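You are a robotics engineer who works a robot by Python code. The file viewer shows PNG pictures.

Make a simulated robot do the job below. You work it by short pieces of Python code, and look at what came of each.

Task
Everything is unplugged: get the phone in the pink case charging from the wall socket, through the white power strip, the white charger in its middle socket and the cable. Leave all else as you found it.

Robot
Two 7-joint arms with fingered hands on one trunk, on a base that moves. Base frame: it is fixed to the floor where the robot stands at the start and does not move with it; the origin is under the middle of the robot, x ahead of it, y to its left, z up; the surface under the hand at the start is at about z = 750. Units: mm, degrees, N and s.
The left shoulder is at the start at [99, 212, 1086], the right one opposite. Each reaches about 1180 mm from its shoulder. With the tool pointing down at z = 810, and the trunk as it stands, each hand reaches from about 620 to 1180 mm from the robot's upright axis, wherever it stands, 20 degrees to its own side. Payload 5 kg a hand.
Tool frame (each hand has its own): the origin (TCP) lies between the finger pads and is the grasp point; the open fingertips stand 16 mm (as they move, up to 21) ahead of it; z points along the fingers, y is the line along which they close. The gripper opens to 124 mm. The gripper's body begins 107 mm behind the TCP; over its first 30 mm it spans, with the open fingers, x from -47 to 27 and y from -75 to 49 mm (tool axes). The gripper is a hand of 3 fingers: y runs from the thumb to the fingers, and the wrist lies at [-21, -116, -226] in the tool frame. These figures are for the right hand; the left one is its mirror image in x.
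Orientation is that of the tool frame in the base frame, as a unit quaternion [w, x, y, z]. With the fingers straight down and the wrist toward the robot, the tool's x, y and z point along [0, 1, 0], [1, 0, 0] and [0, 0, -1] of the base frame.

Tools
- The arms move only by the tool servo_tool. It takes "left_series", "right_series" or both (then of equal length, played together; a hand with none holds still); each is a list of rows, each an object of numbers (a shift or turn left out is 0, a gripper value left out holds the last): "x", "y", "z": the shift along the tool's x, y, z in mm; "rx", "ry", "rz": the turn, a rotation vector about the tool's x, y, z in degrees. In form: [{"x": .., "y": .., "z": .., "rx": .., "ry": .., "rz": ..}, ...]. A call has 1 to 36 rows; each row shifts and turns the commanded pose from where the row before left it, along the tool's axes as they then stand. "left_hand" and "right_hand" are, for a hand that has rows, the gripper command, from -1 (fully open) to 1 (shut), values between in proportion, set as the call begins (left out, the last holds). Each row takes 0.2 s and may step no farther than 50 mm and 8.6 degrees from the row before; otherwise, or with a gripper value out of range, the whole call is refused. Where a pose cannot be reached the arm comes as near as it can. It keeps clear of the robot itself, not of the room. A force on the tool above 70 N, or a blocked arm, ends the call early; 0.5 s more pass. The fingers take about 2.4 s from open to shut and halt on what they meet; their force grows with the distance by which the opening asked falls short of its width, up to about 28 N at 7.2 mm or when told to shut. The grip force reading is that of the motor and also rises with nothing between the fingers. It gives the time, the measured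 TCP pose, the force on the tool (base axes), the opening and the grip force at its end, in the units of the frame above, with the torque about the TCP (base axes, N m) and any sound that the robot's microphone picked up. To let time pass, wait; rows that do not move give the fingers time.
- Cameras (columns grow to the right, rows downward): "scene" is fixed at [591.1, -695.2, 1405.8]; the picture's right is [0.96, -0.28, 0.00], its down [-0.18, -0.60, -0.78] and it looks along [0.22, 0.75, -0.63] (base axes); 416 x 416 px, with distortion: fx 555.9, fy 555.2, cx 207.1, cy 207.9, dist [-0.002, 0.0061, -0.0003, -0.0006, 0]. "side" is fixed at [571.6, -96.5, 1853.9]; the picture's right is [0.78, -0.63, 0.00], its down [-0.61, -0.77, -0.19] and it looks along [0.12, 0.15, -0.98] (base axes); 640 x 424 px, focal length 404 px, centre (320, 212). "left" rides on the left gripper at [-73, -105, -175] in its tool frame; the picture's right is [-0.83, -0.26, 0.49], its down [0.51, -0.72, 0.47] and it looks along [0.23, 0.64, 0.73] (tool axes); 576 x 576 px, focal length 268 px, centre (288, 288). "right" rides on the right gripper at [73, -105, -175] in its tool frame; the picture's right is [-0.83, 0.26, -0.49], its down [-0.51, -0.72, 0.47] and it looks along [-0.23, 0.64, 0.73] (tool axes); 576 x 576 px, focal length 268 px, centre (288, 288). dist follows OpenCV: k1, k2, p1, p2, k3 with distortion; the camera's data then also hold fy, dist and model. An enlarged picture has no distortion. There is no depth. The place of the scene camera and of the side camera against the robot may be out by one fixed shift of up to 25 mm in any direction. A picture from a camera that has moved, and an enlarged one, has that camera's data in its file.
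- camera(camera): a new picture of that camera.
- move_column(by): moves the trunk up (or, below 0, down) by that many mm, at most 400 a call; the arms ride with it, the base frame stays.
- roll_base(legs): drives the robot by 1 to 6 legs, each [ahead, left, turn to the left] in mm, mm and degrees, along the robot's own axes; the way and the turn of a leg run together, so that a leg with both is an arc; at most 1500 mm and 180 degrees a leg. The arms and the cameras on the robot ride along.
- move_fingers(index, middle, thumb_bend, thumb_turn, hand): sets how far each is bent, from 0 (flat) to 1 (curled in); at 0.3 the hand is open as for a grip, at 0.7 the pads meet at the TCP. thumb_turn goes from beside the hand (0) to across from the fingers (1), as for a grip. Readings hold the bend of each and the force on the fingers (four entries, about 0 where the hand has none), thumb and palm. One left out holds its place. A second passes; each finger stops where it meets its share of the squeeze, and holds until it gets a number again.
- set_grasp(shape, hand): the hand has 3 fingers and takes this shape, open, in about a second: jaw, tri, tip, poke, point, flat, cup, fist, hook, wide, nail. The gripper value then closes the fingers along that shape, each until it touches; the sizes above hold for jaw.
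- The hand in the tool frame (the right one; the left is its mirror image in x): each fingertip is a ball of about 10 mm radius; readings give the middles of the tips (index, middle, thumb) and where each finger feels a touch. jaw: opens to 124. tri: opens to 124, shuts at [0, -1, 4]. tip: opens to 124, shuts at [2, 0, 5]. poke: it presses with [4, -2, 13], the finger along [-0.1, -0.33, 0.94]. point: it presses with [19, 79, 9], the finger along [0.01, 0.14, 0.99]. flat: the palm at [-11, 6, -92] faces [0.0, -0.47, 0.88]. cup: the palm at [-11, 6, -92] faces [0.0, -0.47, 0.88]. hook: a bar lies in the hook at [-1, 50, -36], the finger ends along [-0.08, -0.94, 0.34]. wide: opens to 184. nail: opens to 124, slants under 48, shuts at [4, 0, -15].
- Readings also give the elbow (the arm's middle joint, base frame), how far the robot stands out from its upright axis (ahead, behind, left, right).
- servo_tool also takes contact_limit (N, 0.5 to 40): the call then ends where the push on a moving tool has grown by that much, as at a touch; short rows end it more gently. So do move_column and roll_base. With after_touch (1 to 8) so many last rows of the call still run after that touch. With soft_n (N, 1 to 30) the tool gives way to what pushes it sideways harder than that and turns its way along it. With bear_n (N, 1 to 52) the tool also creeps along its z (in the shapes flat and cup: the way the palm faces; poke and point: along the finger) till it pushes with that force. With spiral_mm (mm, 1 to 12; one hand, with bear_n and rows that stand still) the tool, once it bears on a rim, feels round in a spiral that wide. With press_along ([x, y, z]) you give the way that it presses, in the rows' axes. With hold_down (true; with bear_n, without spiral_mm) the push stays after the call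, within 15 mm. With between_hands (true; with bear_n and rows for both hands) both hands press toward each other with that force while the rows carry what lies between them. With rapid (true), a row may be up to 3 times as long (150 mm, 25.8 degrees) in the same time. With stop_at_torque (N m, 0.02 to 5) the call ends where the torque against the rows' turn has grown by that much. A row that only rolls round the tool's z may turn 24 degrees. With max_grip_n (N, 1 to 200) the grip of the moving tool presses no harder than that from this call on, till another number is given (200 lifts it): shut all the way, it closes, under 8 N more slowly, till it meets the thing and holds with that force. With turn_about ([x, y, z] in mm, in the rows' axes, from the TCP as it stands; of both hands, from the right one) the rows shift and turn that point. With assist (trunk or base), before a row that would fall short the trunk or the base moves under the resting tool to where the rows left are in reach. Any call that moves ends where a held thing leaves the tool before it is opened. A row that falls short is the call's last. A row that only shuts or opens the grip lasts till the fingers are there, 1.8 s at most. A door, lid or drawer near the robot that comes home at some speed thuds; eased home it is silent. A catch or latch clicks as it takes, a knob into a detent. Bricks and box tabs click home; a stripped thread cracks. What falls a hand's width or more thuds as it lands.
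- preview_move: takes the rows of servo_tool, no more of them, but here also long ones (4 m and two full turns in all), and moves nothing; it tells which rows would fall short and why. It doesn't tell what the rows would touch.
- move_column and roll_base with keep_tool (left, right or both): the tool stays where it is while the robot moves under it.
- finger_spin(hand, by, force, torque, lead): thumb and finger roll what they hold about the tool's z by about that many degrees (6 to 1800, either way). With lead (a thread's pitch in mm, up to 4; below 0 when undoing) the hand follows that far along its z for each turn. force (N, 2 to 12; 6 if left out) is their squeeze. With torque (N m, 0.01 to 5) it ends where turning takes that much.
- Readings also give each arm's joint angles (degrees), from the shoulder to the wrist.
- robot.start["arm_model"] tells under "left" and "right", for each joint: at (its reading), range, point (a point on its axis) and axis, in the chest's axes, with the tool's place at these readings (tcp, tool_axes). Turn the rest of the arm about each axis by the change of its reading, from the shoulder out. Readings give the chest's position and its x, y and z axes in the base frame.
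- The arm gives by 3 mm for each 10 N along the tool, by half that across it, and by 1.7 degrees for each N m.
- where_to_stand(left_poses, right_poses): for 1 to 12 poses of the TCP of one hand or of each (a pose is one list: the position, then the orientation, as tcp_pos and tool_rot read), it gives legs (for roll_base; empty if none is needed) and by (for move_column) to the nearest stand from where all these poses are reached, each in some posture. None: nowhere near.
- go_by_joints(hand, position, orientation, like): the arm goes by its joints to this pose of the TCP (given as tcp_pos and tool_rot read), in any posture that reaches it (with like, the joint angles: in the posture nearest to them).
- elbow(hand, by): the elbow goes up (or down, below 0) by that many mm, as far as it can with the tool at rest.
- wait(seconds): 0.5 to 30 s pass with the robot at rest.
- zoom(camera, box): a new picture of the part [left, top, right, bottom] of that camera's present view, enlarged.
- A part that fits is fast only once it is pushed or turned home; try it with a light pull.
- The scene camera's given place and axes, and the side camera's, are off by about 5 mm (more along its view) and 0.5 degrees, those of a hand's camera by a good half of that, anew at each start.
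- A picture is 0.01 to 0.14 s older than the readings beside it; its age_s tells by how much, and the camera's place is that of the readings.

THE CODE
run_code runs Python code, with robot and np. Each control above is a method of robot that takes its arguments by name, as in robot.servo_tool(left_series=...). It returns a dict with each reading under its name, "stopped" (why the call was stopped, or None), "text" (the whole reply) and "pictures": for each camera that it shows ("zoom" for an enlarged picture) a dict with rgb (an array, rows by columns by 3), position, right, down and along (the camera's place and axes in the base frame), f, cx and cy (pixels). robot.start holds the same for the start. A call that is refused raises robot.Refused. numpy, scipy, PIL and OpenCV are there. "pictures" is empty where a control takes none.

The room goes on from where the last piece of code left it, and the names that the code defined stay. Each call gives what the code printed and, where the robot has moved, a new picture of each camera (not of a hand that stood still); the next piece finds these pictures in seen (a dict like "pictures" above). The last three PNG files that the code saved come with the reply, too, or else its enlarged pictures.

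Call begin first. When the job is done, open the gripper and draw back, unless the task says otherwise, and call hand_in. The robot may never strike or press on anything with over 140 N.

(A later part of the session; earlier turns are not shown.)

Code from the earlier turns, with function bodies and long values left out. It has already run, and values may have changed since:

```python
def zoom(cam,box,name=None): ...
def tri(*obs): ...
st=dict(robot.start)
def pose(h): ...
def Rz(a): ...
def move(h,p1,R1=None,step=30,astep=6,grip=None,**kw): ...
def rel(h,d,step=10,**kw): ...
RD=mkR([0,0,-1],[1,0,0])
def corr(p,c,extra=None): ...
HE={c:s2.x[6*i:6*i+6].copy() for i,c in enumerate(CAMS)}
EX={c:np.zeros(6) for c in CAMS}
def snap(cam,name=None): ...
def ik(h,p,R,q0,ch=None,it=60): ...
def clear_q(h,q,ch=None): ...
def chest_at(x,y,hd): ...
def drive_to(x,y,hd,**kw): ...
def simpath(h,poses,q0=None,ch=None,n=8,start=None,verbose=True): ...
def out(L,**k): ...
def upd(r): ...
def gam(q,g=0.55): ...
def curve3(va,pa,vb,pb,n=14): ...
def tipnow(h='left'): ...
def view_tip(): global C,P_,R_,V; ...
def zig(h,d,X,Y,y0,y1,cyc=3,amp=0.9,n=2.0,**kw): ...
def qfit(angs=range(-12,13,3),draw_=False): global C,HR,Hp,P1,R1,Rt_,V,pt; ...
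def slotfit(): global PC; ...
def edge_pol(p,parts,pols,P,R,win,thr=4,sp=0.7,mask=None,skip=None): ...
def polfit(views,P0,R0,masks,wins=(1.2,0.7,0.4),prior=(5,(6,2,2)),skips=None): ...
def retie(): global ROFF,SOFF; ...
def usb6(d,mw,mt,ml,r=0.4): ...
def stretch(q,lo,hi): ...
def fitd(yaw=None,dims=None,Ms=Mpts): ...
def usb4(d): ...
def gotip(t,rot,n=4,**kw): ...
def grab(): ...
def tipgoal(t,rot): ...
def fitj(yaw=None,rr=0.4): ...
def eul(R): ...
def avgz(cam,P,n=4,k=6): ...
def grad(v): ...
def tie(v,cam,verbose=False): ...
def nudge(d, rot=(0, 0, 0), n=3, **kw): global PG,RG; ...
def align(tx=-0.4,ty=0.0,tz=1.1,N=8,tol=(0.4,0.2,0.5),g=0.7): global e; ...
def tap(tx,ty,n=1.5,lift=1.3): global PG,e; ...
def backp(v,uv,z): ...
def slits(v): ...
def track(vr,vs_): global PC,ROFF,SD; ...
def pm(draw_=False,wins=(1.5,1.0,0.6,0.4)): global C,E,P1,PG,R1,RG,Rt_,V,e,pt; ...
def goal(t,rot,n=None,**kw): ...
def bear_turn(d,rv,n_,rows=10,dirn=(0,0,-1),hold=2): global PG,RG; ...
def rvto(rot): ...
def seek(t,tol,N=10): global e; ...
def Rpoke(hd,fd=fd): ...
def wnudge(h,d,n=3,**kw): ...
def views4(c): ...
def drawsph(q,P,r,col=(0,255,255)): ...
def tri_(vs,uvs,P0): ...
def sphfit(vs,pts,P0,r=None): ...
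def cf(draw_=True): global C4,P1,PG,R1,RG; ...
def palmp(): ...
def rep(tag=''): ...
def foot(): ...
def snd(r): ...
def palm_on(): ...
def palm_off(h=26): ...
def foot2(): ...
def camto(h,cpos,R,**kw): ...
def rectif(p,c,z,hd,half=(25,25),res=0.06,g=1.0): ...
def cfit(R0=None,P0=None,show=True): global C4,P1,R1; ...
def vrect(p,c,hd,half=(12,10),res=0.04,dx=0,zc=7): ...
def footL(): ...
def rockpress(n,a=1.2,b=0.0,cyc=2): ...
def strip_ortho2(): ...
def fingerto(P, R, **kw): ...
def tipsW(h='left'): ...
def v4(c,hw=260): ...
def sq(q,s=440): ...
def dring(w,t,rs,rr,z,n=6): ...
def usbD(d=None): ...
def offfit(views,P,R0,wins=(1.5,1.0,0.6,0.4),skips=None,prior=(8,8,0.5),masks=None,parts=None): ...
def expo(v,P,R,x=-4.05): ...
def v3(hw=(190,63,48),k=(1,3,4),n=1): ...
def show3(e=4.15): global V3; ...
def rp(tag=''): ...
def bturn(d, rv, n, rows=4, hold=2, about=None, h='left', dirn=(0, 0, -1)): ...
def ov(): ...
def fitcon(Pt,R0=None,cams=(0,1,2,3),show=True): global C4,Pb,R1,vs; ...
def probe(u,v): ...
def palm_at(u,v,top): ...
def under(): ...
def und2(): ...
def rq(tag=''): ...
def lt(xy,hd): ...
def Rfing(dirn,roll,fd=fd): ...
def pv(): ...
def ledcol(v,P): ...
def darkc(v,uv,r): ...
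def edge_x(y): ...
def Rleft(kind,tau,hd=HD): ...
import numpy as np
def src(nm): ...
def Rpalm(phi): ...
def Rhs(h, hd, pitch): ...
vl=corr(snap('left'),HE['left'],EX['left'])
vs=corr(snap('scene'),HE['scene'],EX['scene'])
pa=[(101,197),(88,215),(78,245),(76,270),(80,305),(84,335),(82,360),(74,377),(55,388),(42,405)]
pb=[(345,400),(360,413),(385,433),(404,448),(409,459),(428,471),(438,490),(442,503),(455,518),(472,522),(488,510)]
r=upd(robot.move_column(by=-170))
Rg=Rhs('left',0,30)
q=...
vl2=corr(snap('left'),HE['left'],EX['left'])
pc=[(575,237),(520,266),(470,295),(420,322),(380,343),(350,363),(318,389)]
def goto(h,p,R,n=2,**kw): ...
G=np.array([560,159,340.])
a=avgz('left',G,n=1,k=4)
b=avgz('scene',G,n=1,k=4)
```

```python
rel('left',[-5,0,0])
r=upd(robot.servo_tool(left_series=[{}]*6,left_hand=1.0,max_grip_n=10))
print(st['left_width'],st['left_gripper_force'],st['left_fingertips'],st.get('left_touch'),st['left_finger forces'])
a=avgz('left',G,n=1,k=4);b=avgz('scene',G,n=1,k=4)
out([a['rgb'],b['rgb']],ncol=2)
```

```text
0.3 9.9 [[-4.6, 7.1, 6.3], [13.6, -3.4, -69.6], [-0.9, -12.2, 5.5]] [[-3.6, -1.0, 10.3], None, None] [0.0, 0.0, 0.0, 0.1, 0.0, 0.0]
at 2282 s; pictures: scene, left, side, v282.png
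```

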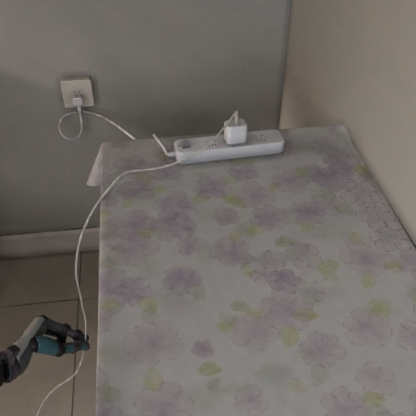

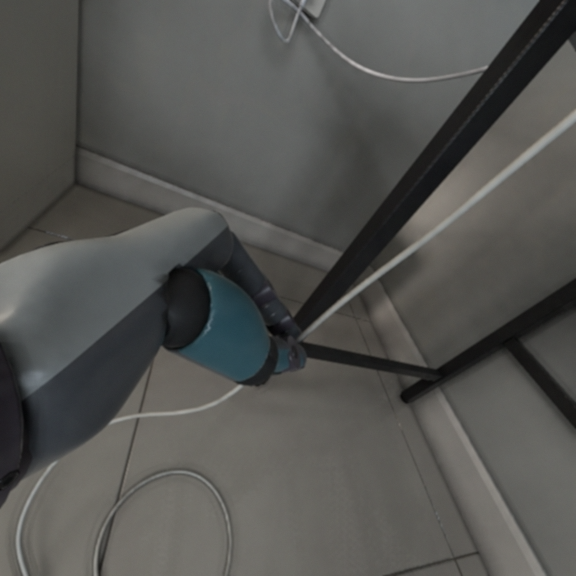

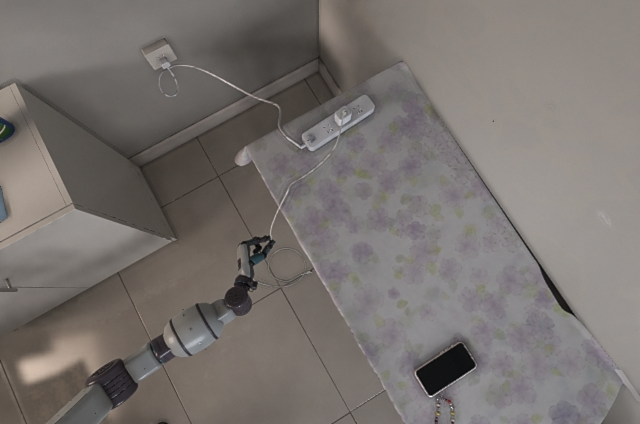

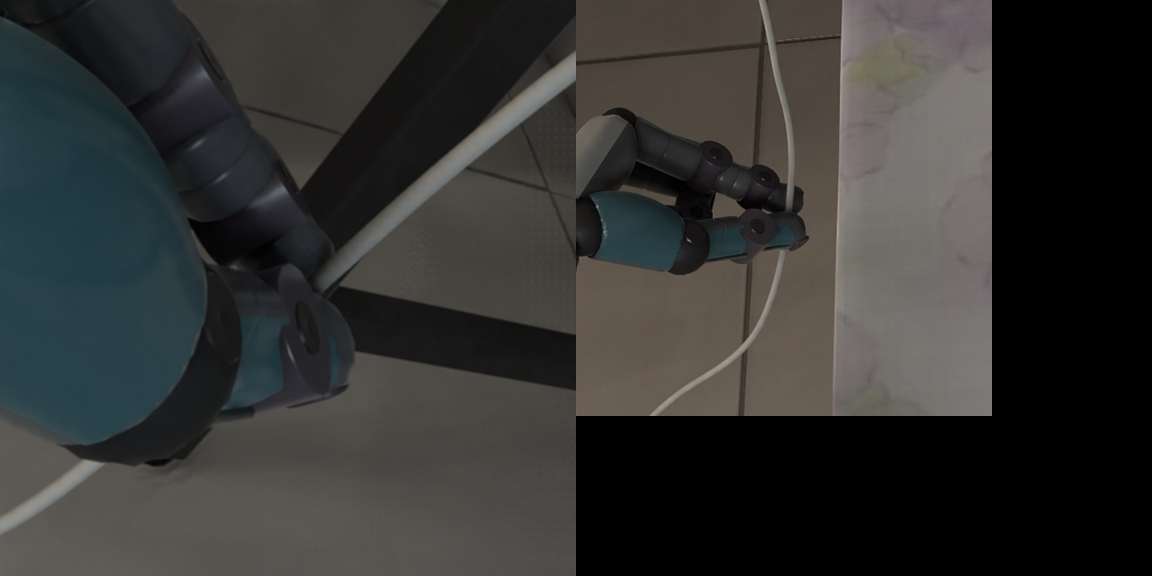

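```python
move('left',np.array([500,110,590.]),Rhs('left',0,25),step=15)
print(st['left_width'],st['left_gripper_force'],st['left_ft_force'],st.get('left_touch'))
```

```text
MISS left 3.0 0.4
0.3 10.1 [0.6, 0.6, 0.3] [[-3.6, -1.0, 10.3], None, None]
at 2286 s; pictures: scene, left, side
```

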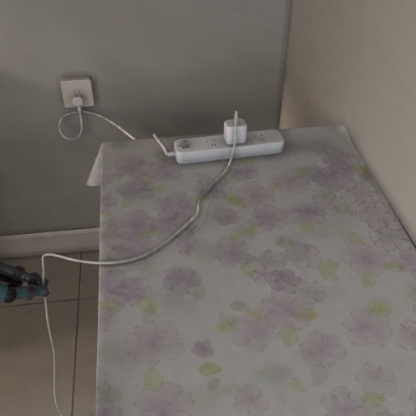

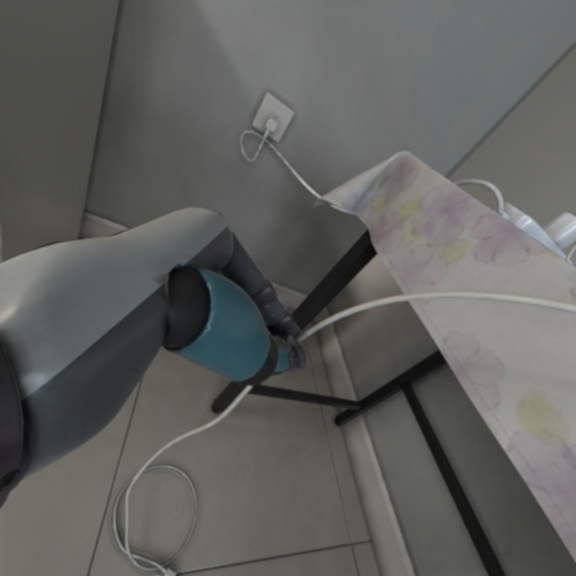

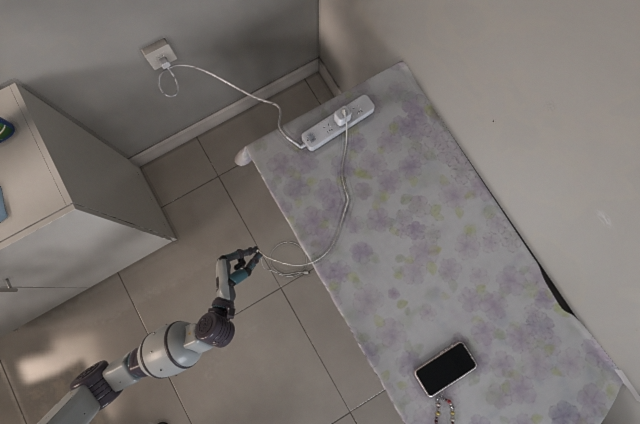

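```python
q=simpath('left',[(np.array([520,20,900.]),Rhs('left',0,20)),(np.array([560,-20,1250.]),Rhs('left',-5,10))])
move('left',np.array([520,20,900.]),Rhs('left',0,20),step=15);print(st['left_ft_force'],st['left_joint angles'])
move('left',np.array([555,-10,1100.]),Rhs('left',-5,12),step=15);print(st['left_ft_force'],st['left_joint angles'])
```

```text
[520.  20. 900.] [ 77.  11. -15. 116. -34. -93. 111.] {'cab': 377, 'items': 377, 'table': 206, 'wallL': 776} [ 55.  39. 614.]
[ 560.  -20. 1250.] [112.   5. -13. 100. -29. -97. 101.] {'cab': 406, 'items': 406, 'table': 313, 'wallL': 808} [215. -10. 852.]
[0.4, 0.4, -0.8] [77.3, 11.5, -15.2, 116.2, -33.7, -93.2, 110.9]
MISS left 3.4 0.4
[-0.7, 0.5, 0.6] [97.2, 12.3, -18.1, 109.9, -26.4, -95.8, 109.6]
at 2295 s; pictures: scene, left, side
```

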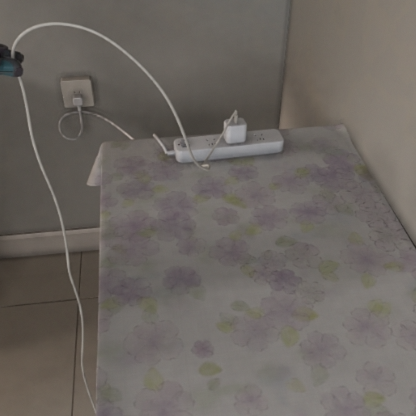

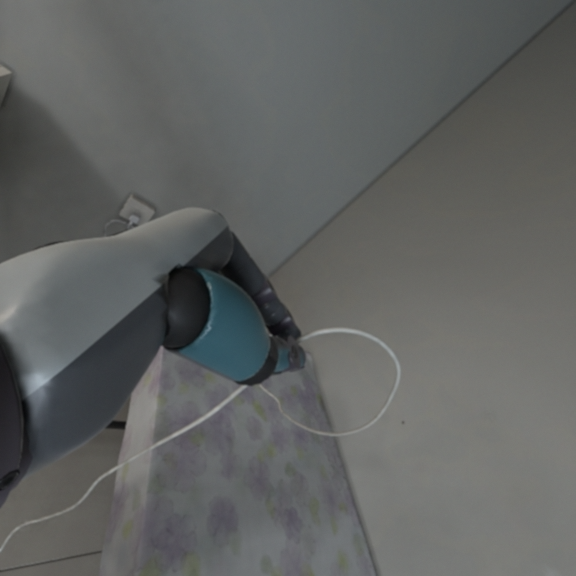

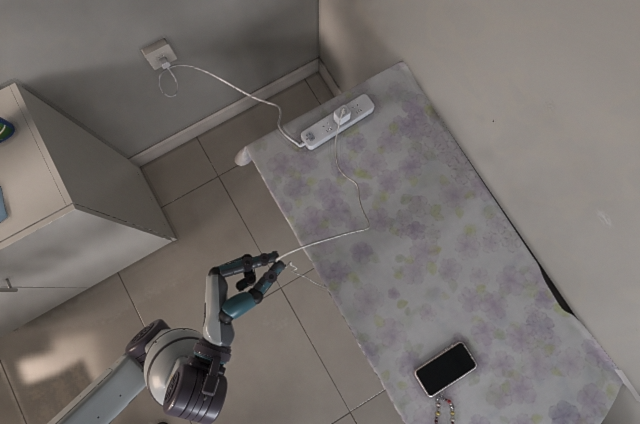

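```python
move('left',np.array([545,20,1330.]),Rhs('left',-5,10),step=12);print(st['left_ft_force'],st['left_joint angles'],st['left_width'])
robot.wait(seconds=2)
q=simpath('right',[(np.array([380,-500,700.]),Rhs('right',10,50)),(np.array([380,-200,500.]),Rhs('right',25,30))])
print(st['right_joint angles'])
```

```text
[0.5, 0.2, -0.2] [121.3, 10.4, -14.5, 95.9, -21.5, -100.1, 100.5] 0.3
  fail at 1.0 toward [ 380. -500.  700.] [  74.83   47.61  -36.4   131.32    9.95 -112.22  122.84]
[70.7, 107.4, -27.3, 119.0, 72.1, -65.7, 63.6]
at 2303 s; pictures: scene, left, side
```

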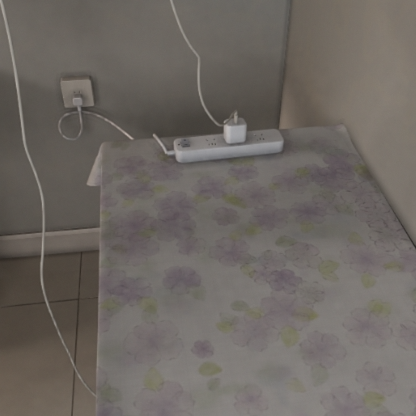

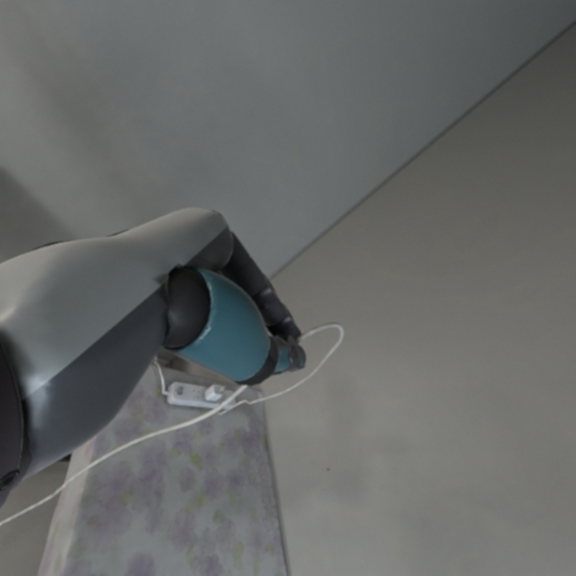

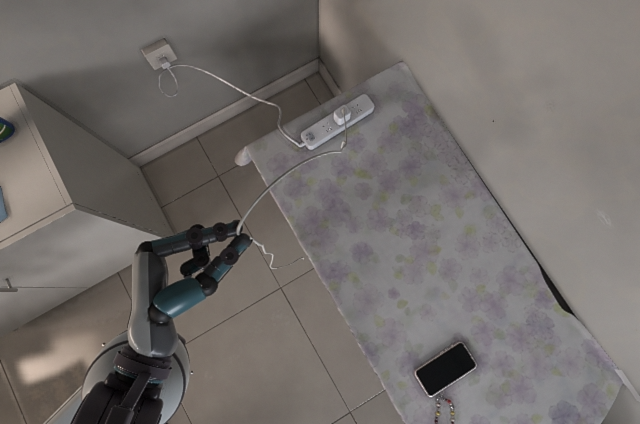

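```python
path=[(np.array([400,-680,800.]),Rhs('right',-20,65)),(np.array([420,-400,560.]),Rhs('right',10,45)),(np.array([430,-150,450.]),Rhs('right',25,35))]
q=simpath('right',path)
print(pose('right'))
```

```text
fail at 0.625 toward [ 400. -680.  800.] [  81.23   69.81  -23.62  122.03   38.98 -113.     98.94]
(array([ 251.3, -857.3,  851.8]), array([[ 0.57,  0.82, -0.  ],
       [ 0.82, -0.57,  0.  ],
       [ 0.  , -0.  , -1.  ]]))
at 2303 s; pictures: none, as the robot has not moved
```

```python
for path in [[(np.array([380,-620,600.]),Rz(-20)@RD),(np.array([420,-400,450.]),Rhs('right',10,55)),(np.array([450,-150,400.]),Rhs('right',25,35))],
             [(np.array([380,-620,600.]),Rz(0)@RD),(np.array([420,-400,450.]),Rz(40)@RD),(np.array([450,-150,350.]),Rhs('right',25,55))]]:
    q=simpath('right',path);print()
print(Rhs('right',10,90),Rz(-80)@RD)
```

```text
[ 380. -620.  600.] [ 70.  57. -33. 116.  32. -83.  59.] {'cab': 965, 'items': 949, 'table': 200, 'wallL': 1347} [ -89. -857.  749.]
[ 420. -400.  450.] [ 59.  18. -39. 102. -23. -95. 125.] {'cab': 752, 'items': 768, 'table': 176, 'wallL': 1143} [ -79. -593.  547.]
[ 450. -150.  400.] [ 62.   4. -54.  82. -42. -73. 146.] {'cab': 568, 'items': 583, 'table': 186, 'wallL': 949} [ -59. -470.  537.]

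[ 380. -620.  600.] [ 69.  61. -32. 114.  43. -69.  39.] {'cab': 965, 'items': 949, 'table': 208, 'wallL': 1347} [-107. -877.  774.]
[ 420. -400.  450.] [ 76.  41. -49.  97.  51. -55.   1.] {'cab': 879, 'items': 898, 'table': 140, 'wallL': 1262} [ -10. -756.  679.]
[ 450. -150.  350.] [ 54. -15. -27.  75. -51. -67. 114.] {'cab': 549, 'items': 569, 'table': 164, 'wallL': 916} [-116. -327.  538.]

[[ 0.98  0.17  0.  ]
 [ 0.17 -0.98  0.  ]
 [ 0.   -0.   -1.  ]] [[ 0.98  0.17  0.  ]
 [ 0.17 -0.98  0.  ]
 [ 0.    0.   -1.  ]]
at 2303 s; pictures: none, as the robot has not moved
```

```python
move('right',np.array([370,-620,600.]),Rz(-20)@RD)
move('right',np.array([400,-400,450.]),Rhs('right',10,55))
move('right',np.array([420,-200,380.]),Rhs('right',30,40));print(st['right_joint angles'],st['left_width'],pose('left')[0])
```

```text
[59.7, 11.6, -54.0, 89.5, -35.5, -70.9, 139.6] 0.3 [ 544.9   18.3 1331.3]
at 2311 s; pictures: scene, right, side
```

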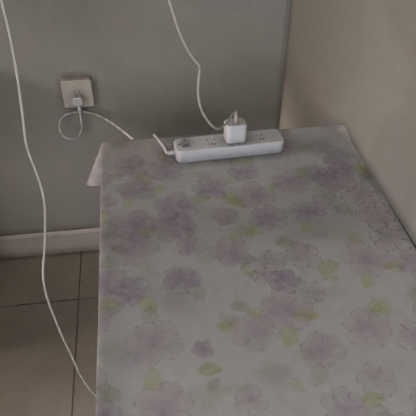

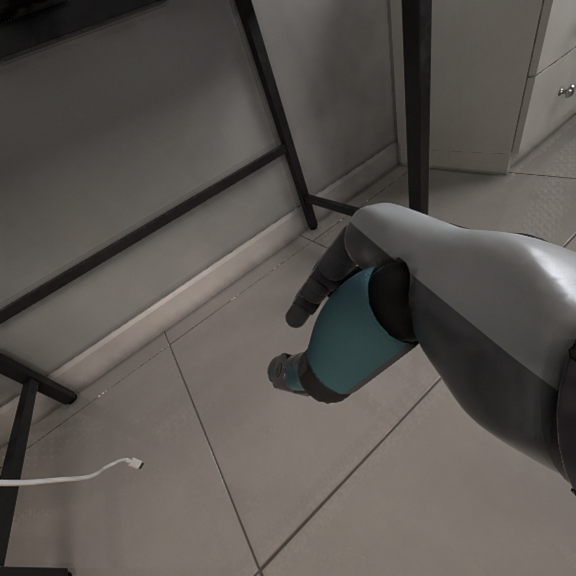

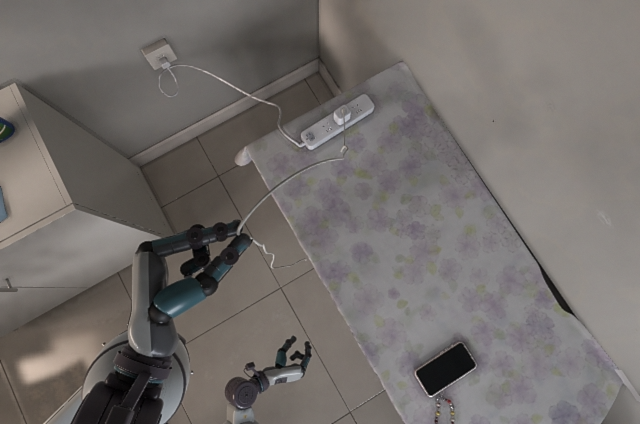

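```python
a=corr(dict(zoom('right',[20,380,212,572]),cam='right'),HE['right'],EX['right']);b=corr(dict(zoom('side',[230,220,336,290]),cam='side'),HE['side'],EX['side'])
out([gam(a['rgb']) if False else a['rgb'],b['rgb']],ncol=2)
```

```text
at 2311 s; pictures: v283.png
```

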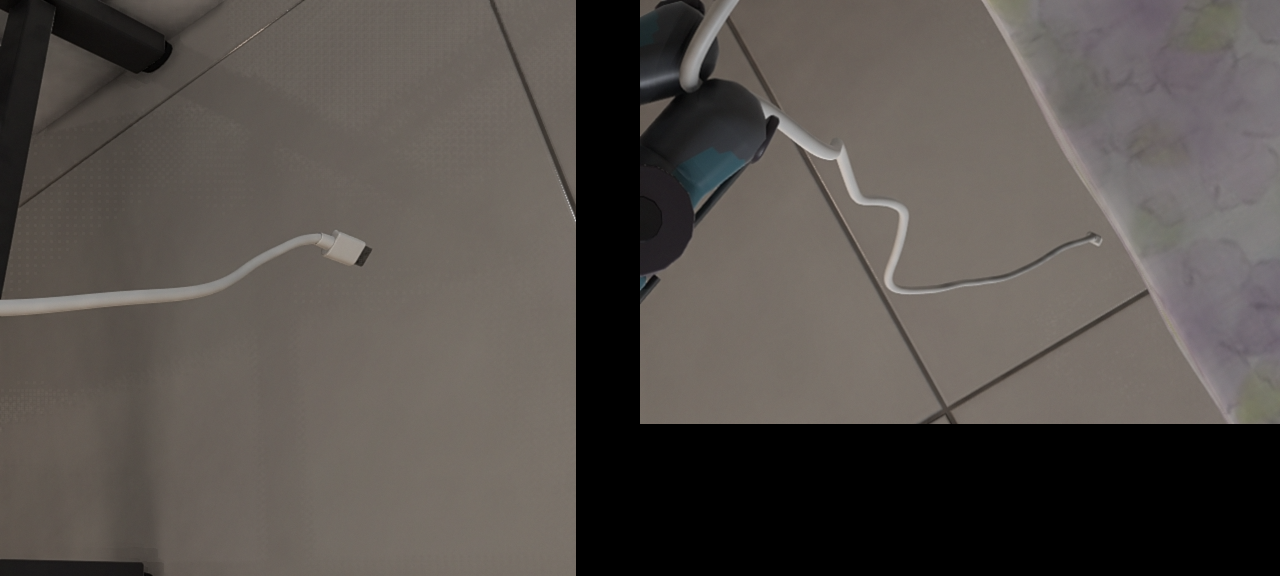

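```python
print(tri((a,345,248),(b,457,240)))
pa_=[(318,239),(280,250),(245,268),(215,287),(170,294),(100,300),(50,304),(2,308)]
pb_=[(450,238),(420,247),(395,263),(370,275),(330,283),(290,290),(262,291),(248,280),(255,250),(264,215),(245,203)]
print(np.round(curve3(a,pa_,b,pb_,n=10),1))
```

```text
(array([620.  ,  28.46, 191.17]), array([0.44, 0.44]))
[[617.5  29.4 210.8   3.9   0. ]
 [611.6  32.7 228.6   0.1   4. ]
 [598.9  35.2 247.8   0.3  14. ]
 [583.1  35.4 266.8   0.   26. ]
 [572.9  34.9 285.7   0.2  34. ]
 [566.9  34.8 302.4   0.2  39. ]
 [562.1  35.2 316.5   0.2  43. ]
 [557.8  35.8 329.3   0.   47. ]
 [554.5  36.4 340.8   0.4  50. ]
 [551.4  37.2 351.3   0.5  53. ]]
at 2311 s; pictures: none, as the robot has not moved
```

```python
G2=np.array([562,35,316.]);Rg2=Rhs('right',30,35)
q=simpath('right',[(G2-Rg2@[0,0,70],Rg2),(G2,Rg2),(np.array([470,-50,500.]),Rhs('right',30,35)),(np.array([470,-150,850.]),Rhs('right',30,25)),(np.array([560,-200,1050.]),Rhs('right',30,15))])
print(st['right_shape'])
if q is not None:
    goto('right',G2-Rg2@[0,0,70],Rg2,grip=-0.1);print(st['right_joint angles'],st['right_width'])
```

```text
[512.   6. 356.] [ 74. -15. -57.  46. -46. -61. 158.] {'cab': 436, 'items': 460, 'table': 231, 'wallL': 798} [  13. -315.  604.]
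  fail at 0.5 toward [562.  35. 316.] [ 77.92 -19.43 -57.71  33.25 -47.36 -56.89 163.88]
tip
at 2311 s; pictures: none, as the robot has not moved
```

```python
for dx,dy,dz in [(0,150,0),(50,150,0),(0,150,-70),(60,200,0)]:
    b=st['robot x, y, heading'];c,CA=chest_at(b[0]+dx,b[1]+dy,0);ch=(c+[0,0,dz],CA);print(dx,dy,dz)
    pl,Rl=pose('left');ql=ik('left',pl,Rl,st['left_joint angles'],ch);print('  L',None if ql is None else (np.round(ql),clear_q('left',ql,ch)))
    p0,R0=pose('right')
    for hd in (15,30):
        Rg2=Rhs('right',hd,35)
        q=simpath('right',[(G2,Rg2)],ch=ch,start=(p0+[dx,dy,dz],R0))
```

```text
0 150 0
  L (array([ 124.,    1.,  -23.,   92.,  -29., -104.,  107.]), ({'cab': 356, 'items': 338, 'table': 370, 'wallL': 728}, array([231.72,  94.99, 947.6 ])))
[562.  35. 316.] [ 78. -16. -52.  31. -48. -63. 170.] {'cab': 363, 'items': 398, 'table': 200, 'wallL': 726} [  42. -161.  628.]
[562.  35. 316.] [ 75.  -6. -55.  46. -44. -53. 159.] {'cab': 417, 'items': 449, 'table': 208, 'wallL': 763} [  27. -238.  592.]
50 150 0
  L (array([ 124.,    1.,  -24.,   99.,  -30., -110.,  104.]), ({'cab': 351, 'items': 333, 'table': 325, 'wallL': 717}, array([281.47,  99.91, 942.74])))
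[562.  35. 316.] [ 71. -11. -53.  46. -49. -69. 165.] {'cab': 363, 'items': 398, 'table': 200, 'wallL': 726} [  50. -199.  584.]
[562.  35. 316.] [ 69.  -3. -56.  57. -44. -58. 156.] {'cab': 417, 'items': 449, 'table': 208, 'wallL': 763} [  40. -266.  564.]
0 150 -70
  L (array([ 132.,   -1.,  -22.,   84.,  -28., -104.,  106.]), ({'cab': 362, 'items': 346, 'table': 368, 'wallL': 738}, array([230.98,  85.38, 943.74])))
[562.  35. 316.] [ 76. -11. -51.  50. -45. -71. 158.] {'cab': 363, 'items': 398, 'table': 200, 'wallL': 726} [  31. -201.  535.]
[562.  35. 316.] [ 74.  -3. -53.  60. -39. -59. 149.] {'cab': 417, 'items': 449, 'table': 208, 'wallL': 763} [  23. -267.  514.]
60 200 0
  L (array([ 125.,   -3.,  -26.,   97.,  -33., -112.,  106.]), ({'cab': 332, 'items': 305, 'table': 324, 'wallL': 698}, array([290.56, 117.81, 950.94])))
[562.  35. 316.] [ 68.  -5. -52.  56. -47. -70. 162.] {'cab': 363, 'items': 398, 'table': 200, 'wallL': 726} [  40. -201.  561.]
[562.  35. 316.] [ 66.   3. -55.  65. -43. -58. 154.] {'cab': 417, 'items': 449, 'table': 208, 'wallL': 763} [  33. -264.  551.]
at 2311 s; pictures: none, as the robot has not moved
```

```python
r=upd(robot.roll_base(legs=[[0,150,0]],keep_tool='left'));print(r['stopped'],st['robot x, y, heading'],pose('left')[0],st['left_joint angles'],pose('right')[0],st['left_width'])
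Rg2=Rhs('right',32,35)
q=simpath('right',[(G2-Rg2@[0,0,70],Rg2),(G2,Rg2)])
if q is not None:
    goto('right',G2-Rg2@[0,0,70],Rg2,grip=-0.1);print(st['right_joint angles'],st['right_width'])
```

```text
None [-368.6, -102.1, 0.0] [ 547.    16.  1330.2] [124.1, 0.7, -23.4, 91.5, -28.9, -104.5, 107.7] [421.5 -51.7 380.6] 0.3
[513.   5. 356.] [ 68.   3. -55.  69. -39. -59. 149.] {'cab': 446, 'items': 470, 'table': 231, 'wallL': 805} [ -17. -314.  556.]
[562.  35. 316.] [ 74.  -5. -55.  48. -44. -51. 158.] {'cab': 425, 'items': 456, 'table': 208, 'wallL': 768} [  26. -246.  589.]
[67.6, 3.0, -54.2, 68.4, -39.8, -58.2, 148.6] 66.7
at 2316 s; pictures: scene, right, side
```

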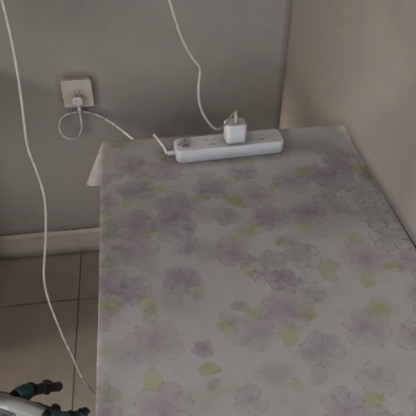

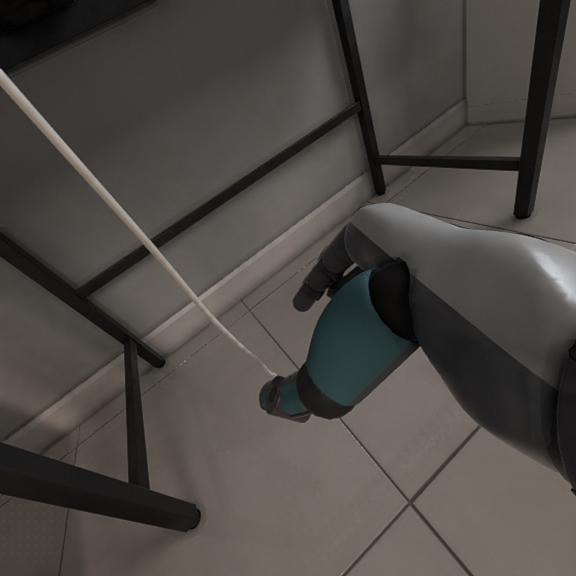

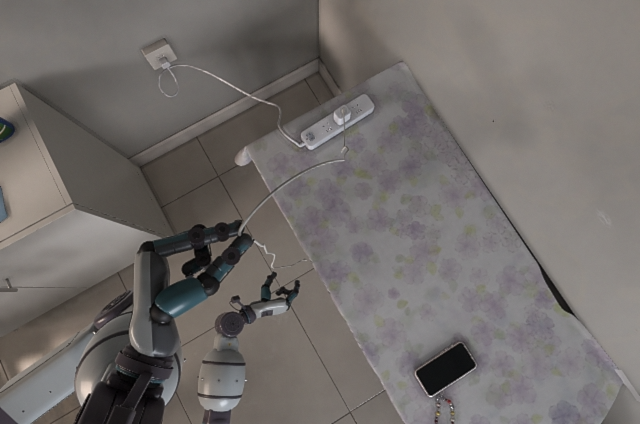

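```python
vr=corr(snap('right'),HE['right'],EX['right']);vs=corr(snap('scene'),HE['scene'],EX['scene'])
b=corr(dict(zoom('scene',[20,300,124,404]),cam='scene'),HE['scene'],EX['scene'])
def trace(v,pts,w=6):
    g=np.asarray(v['rgb'],float).mean(2);o=[]
    from scipy.ndimage import map_coordinates
    pts=np.array(pts,float)
    for i,p in enumerate(pts):
        d=pts[min(i+1,len(pts)-1)]-pts[max(i-1,0)];d/=np.linalg.norm(d);n=np.array([-d[1],d[0]])
        t=np.linspace(-w,w,41);val=map_coordinates(g,[p[1]+t*n[1],p[0]+t*n[0]],order=1)
        ww=np.clip(val-(val.max()+np.median(val))/2,0,None);o.append(p+n*(ww@t)/ww.sum())
    return np.array(o)
pr_=trace(vr,[(20,98),(70,157),(120,213),(160,258),(197,300),(225,331),(250,353),(268,368)],w=9)
ps_=trace(vs,[(44,270),(45,295),(53,318),(62,338),(72,357),(79,373),(86,384),(94,392)],w=5)
print(np.round(curve3(vr,pr_,vs,ps_,n=10),1))
```

```text
[[526.3  32.4 544.9   0.3  68. ]
 [527.2  33.  534.1   0.4  72. ]
 [528.1  33.5 522.2   0.7  76. ]
 [530.1  32.9 507.6   0.   82. ]
 [532.2  33.2 490.7   0.7  88. ]
 [535.4  33.3 469.4   0.2  96. ]
 [538.4  33.8 443.6   0.6 105. ]
 [541.1  35.2 412.2   0.1 115. ]
 [546.5  34.5 369.8   0.1 129. ]
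 [555.7  37.1 318.1  15.4 143. ]]
at 2317 s; pictures: 5727_zoom.png
```

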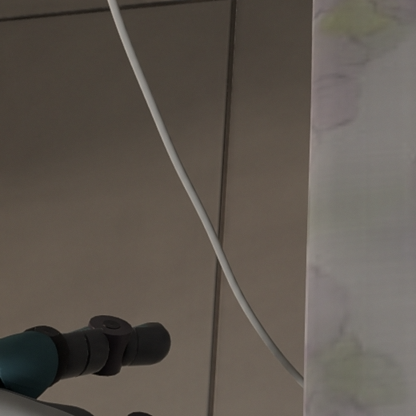

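```python
G2=np.array([560,35.5,322.])
goto('right',G2-Rg2@[1,0,3],Rg2,step=12,grip=0.3);print(st['right_joint angles'],st['right_width'],pose('right')[0],st['right_fingertips'])
a=avgz('right',G2,n=1,k=4);b=avgz('scene',G2,n=1,k=4);c=avgz('side',G2,n=1,k=6)
out([a['rgb'],b['rgb'],c['rgb']],ncol=3)
```

```text
[76.0, -2.5, -62.0, 50.4, -38.4, -54.6, 159.8] 43.0 [556.7  31.9 322.3] [[1.5, 31.9, 4.7], [-13.0, -4.4, -56.0], [0.1, -33.5, 4.8]]
at 2320 s; pictures: scene, right, side, v284.png
```

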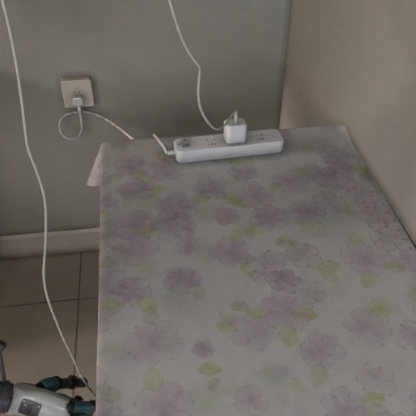

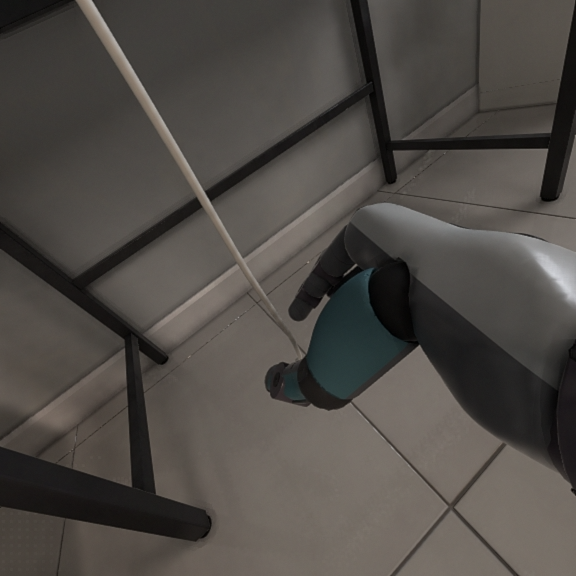

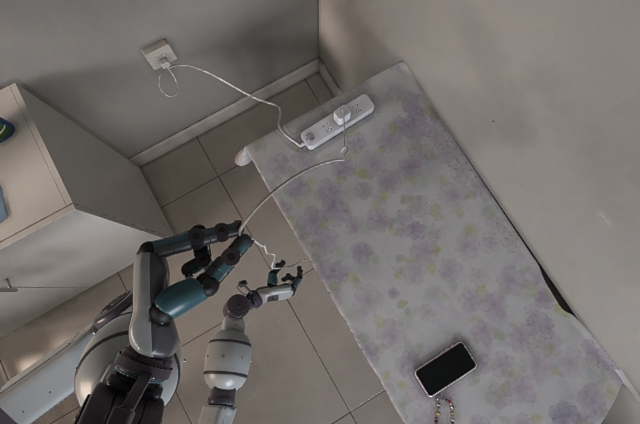

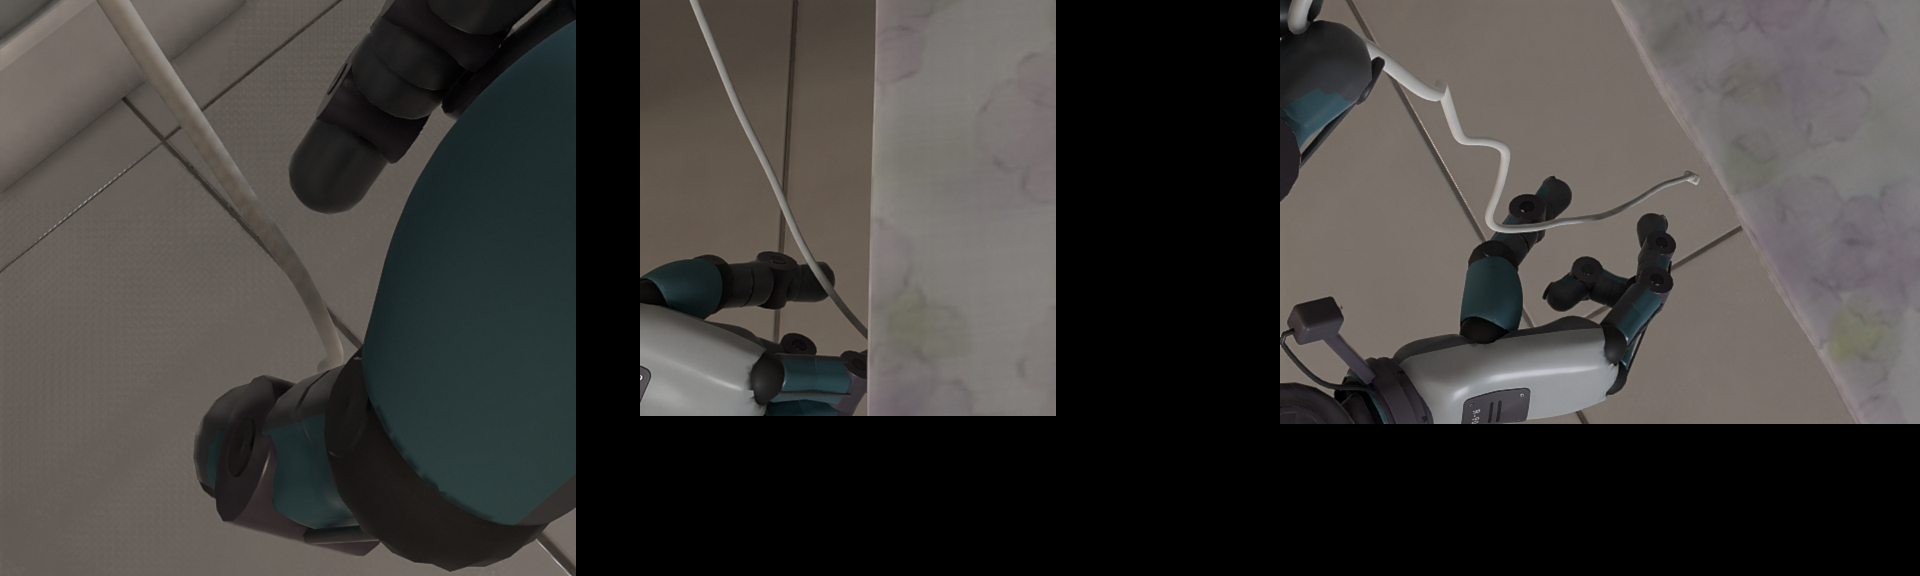

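```python
r=upd(robot.servo_tool(right_series=[{}]*6,right_hand=1.0,max_grip_n=12))
print(st['right_width'],st['right_gripper_force'],st['right_fingertips'],st.get('right_touch'),st['right_finger forces'],st['left_gripper_force'])
a=avgz('right',G2,n=1,k=4);b=avgz('scene',G2,n=1,k=4);c=avgz('side',G2,n=1,k=6)
out([a['rgb'],b['rgb'],c['rgb']],ncol=3)
```

```text
0.1 11.9 [[3.7, 7.1, 6.0], [-13.3, -5.7, -68.0], [1.4, -10.0, 4.6]] [[3.5, 3.7, -9.6], None, [3.3, -5.5, -7.3]] [0.0, 0.0, 0.1, 0.0, 0.0, 0.1] 10.3
at 2323 s; pictures: scene, right, side, v285.png
```

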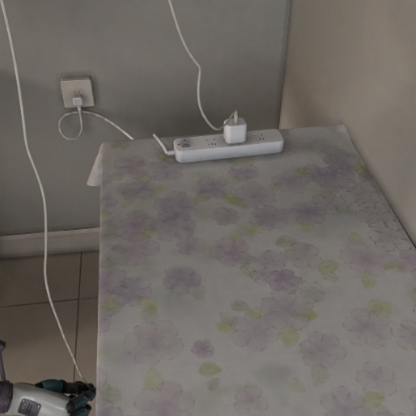

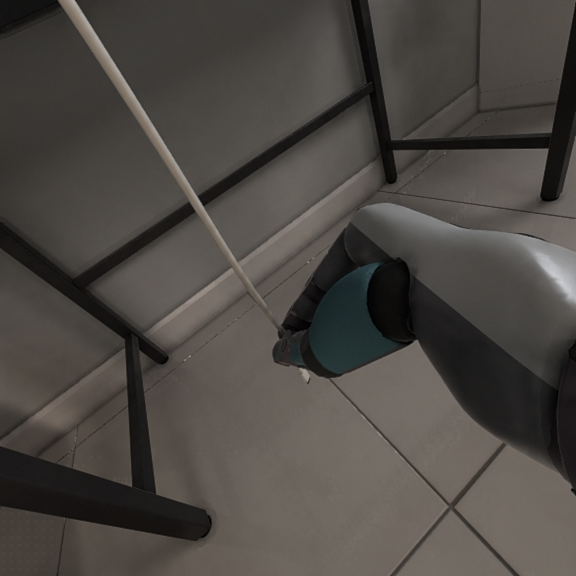

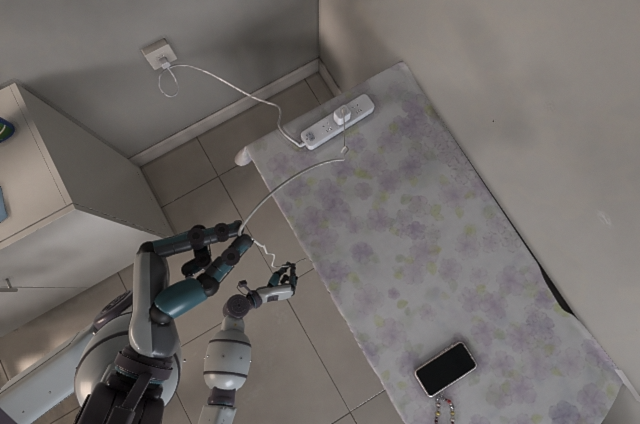

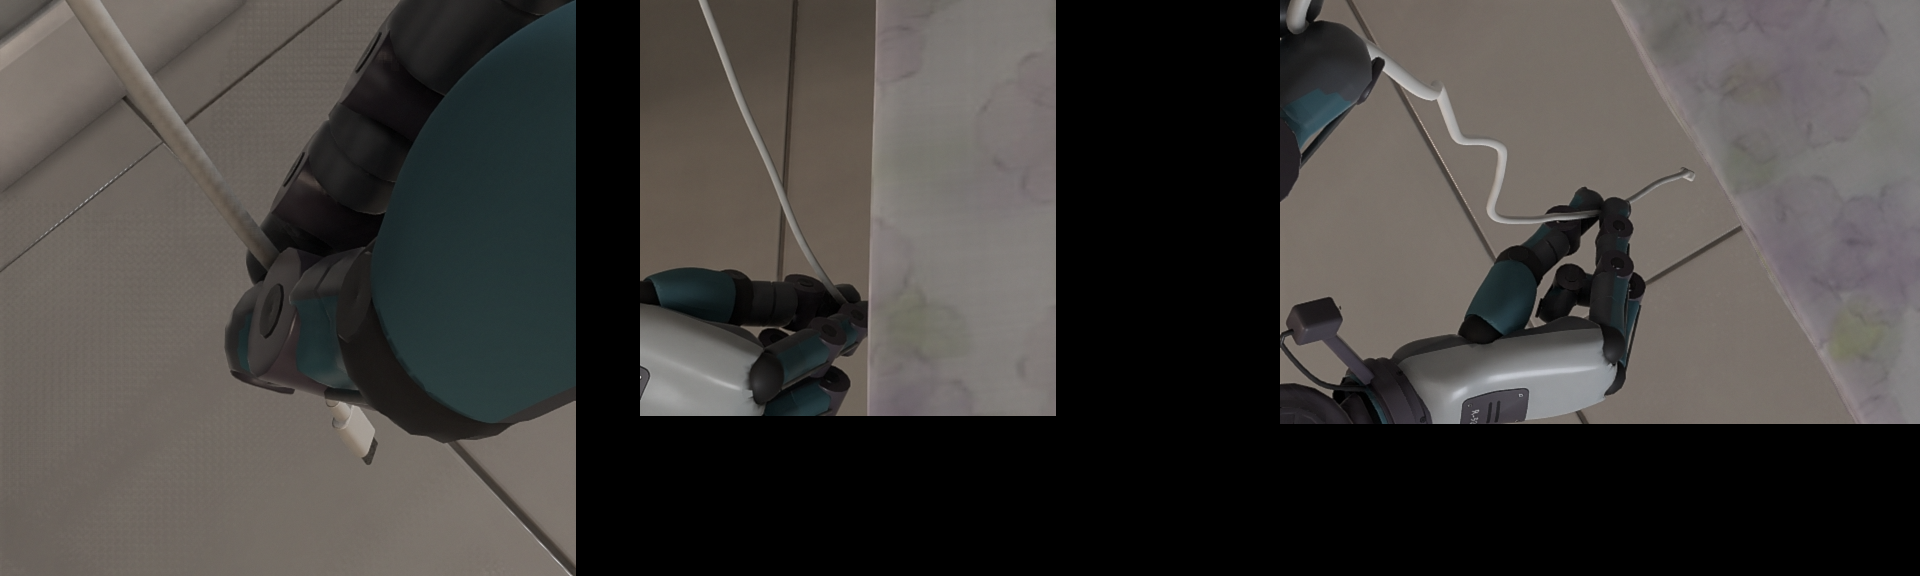

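```python
path=[(np.array([450,-40,420.]),Rhs('right',30,33)),(np.array([440,-130,700.]),Rhs('right',30,25)),(np.array([470,-230,950.]),Rhs('right',25,15))]
q=simpath('right',path)
move('right',*path[0],step=12);print(st['right_width'],st.get('right_touch'),st['right_ft_force'])
move('right',*path[1],step=12);print(st['right_width'],st.get('right_touch'),st['right_joint angles'])
```

```text
[450. -40. 420.] [ 66.  14. -60.  89. -35. -71. 149.] {'cab': 431, 'items': 459, 'table': 215, 'wallL': 782} [ -37. -401.  554.]
[ 440. -130.  700.] [ 72.  25. -50. 120. -22. -85. 134.] {'cab': 486, 'items': 506, 'table': 278, 'wallL': 868} [  -2. -493.  604.]
[ 470. -230.  950.] [ 87.  27. -35. 127.  -9. -94. 127.] {'cab': 586, 'items': 599, 'table': 308, 'wallL': 970} [  81. -518.  691.]
0.1 [[3.5, 3.7, -9.6], None, [3.3, -5.5, -7.3]] [-0.1, -0.5, -0.1]
0.1 [[3.5, 3.7, -9.6], None, [3.3, -5.5, -7.3]] [72.4, 25.4, -50.4, 120.6, -21.5, -85.3, 135.5]
at 2331 s; pictures: scene, right, side
```

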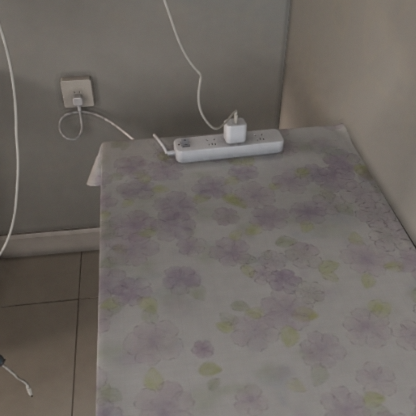

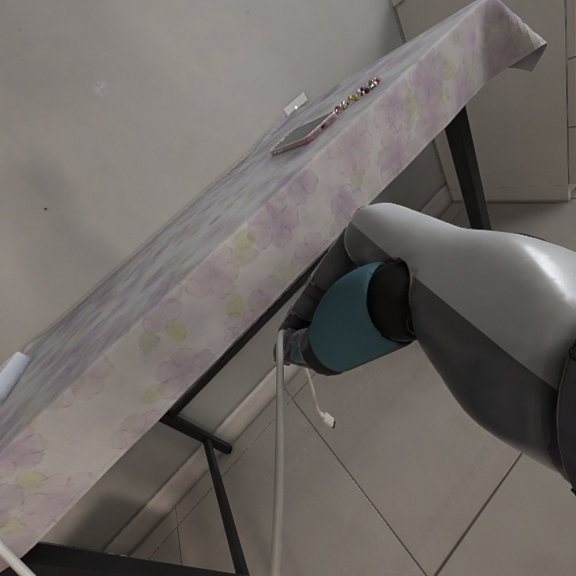

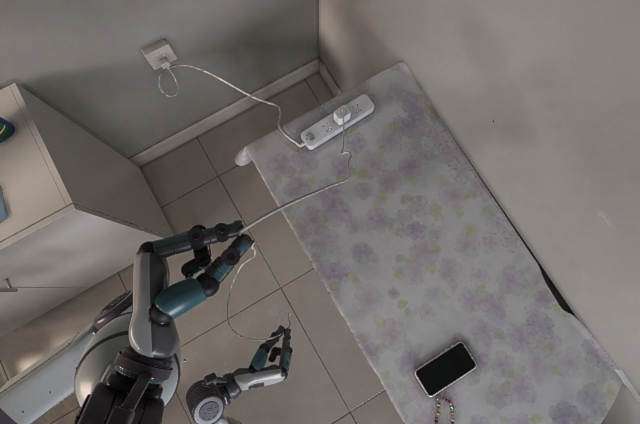

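```python
path=[(np.array([470,-230,950.]),Rhs('right',25,15)),(np.array([520,-400,1050.]),Rhs('right',15,15))]
q=simpath('right',path)
for p_,R_ in path: move('right',p_,R_,step=15)
print(st['right_joint angles'])
q=simpath('left',[(np.array([600,120,1130.]),Rhs('left',0,15))])
move('left',np.array([600,120,1130.]),Rhs('left',0,15),step=15);print(st['left_joint angles'],st['left_width'],st['right_width'])
```

```text
[ 470. -230.  950.] [ 87.  28. -36. 127.  -8. -94. 128.] {'cab': 588, 'items': 600, 'table': 309, 'wallL': 972} [  81. -523.  696.]
[ 520. -400. 1050.] [ 95.  36. -24. 118.   1. -93. 122.] {'cab': 702, 'items': 689, 'table': 322, 'wallL': 1068} [  88. -586.  765.]
MISS right 3.4 0.3
MISS right 5.0 0.2
[94.4, 36.5, -24.3, 118.8, 1.1, -93.4, 122.7]
[ 600.  120. 1130.] [106.  10. -22.  98. -30. -99. 112.] {'cab': 253, 'items': 266, 'table': 335, 'wallL': 657} [195. 172. 800.]
[105.3, 9.1, -21.7, 97.9, -30.1, -98.5, 111.8] 0.3 0.1
at 2343 s; pictures: scene, right, left, side
```

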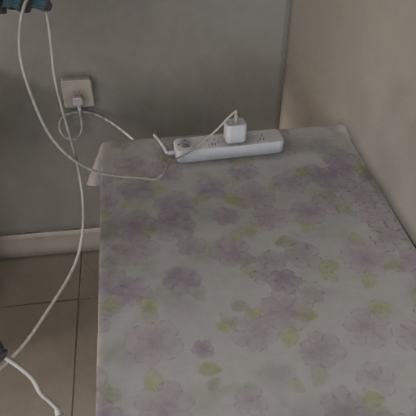

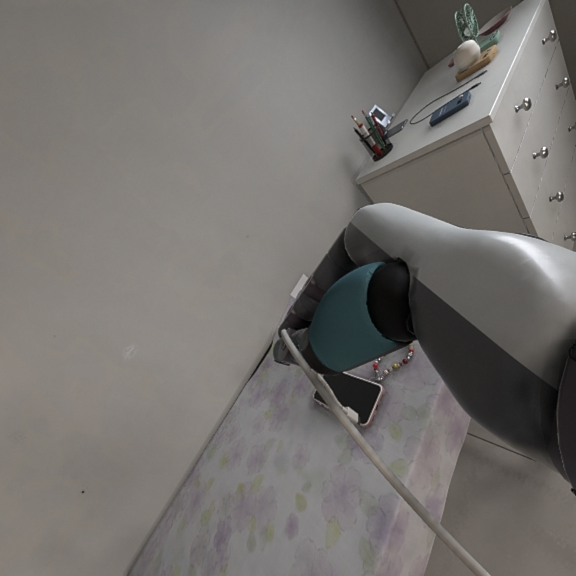

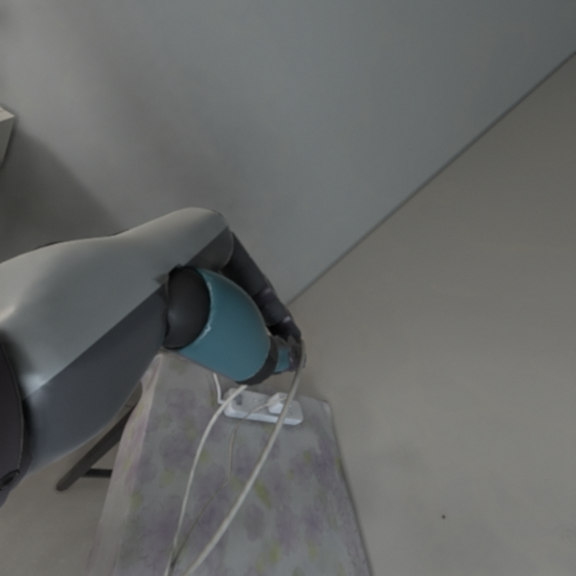

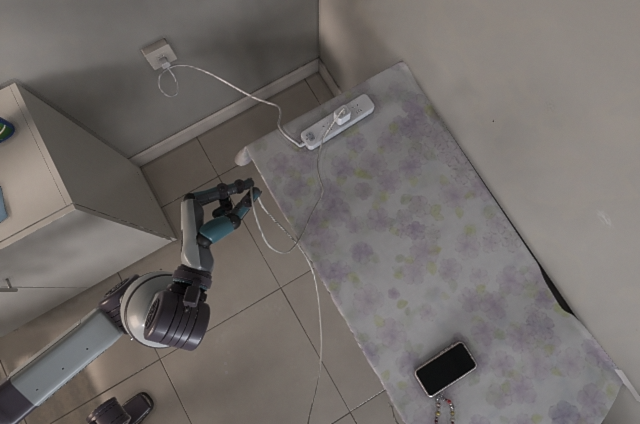

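```python
r=upd(robot.move_column(by=100));print(r['stopped'],st['chest position'])
drive_to(-160,-270,0)
print(pose('left')[0],pose('right')[0],st['left_width'],st['right_width'])
```

```text
None [-288.6, -104.7, 1094.9]
base [-168.3, -270.4, -0.3] None []
[ 808.1  -51.7 1228.8] [ 723.6 -572.5 1150.9] 0.3 0.1
at 2348 s; pictures: scene, right, left, side
```

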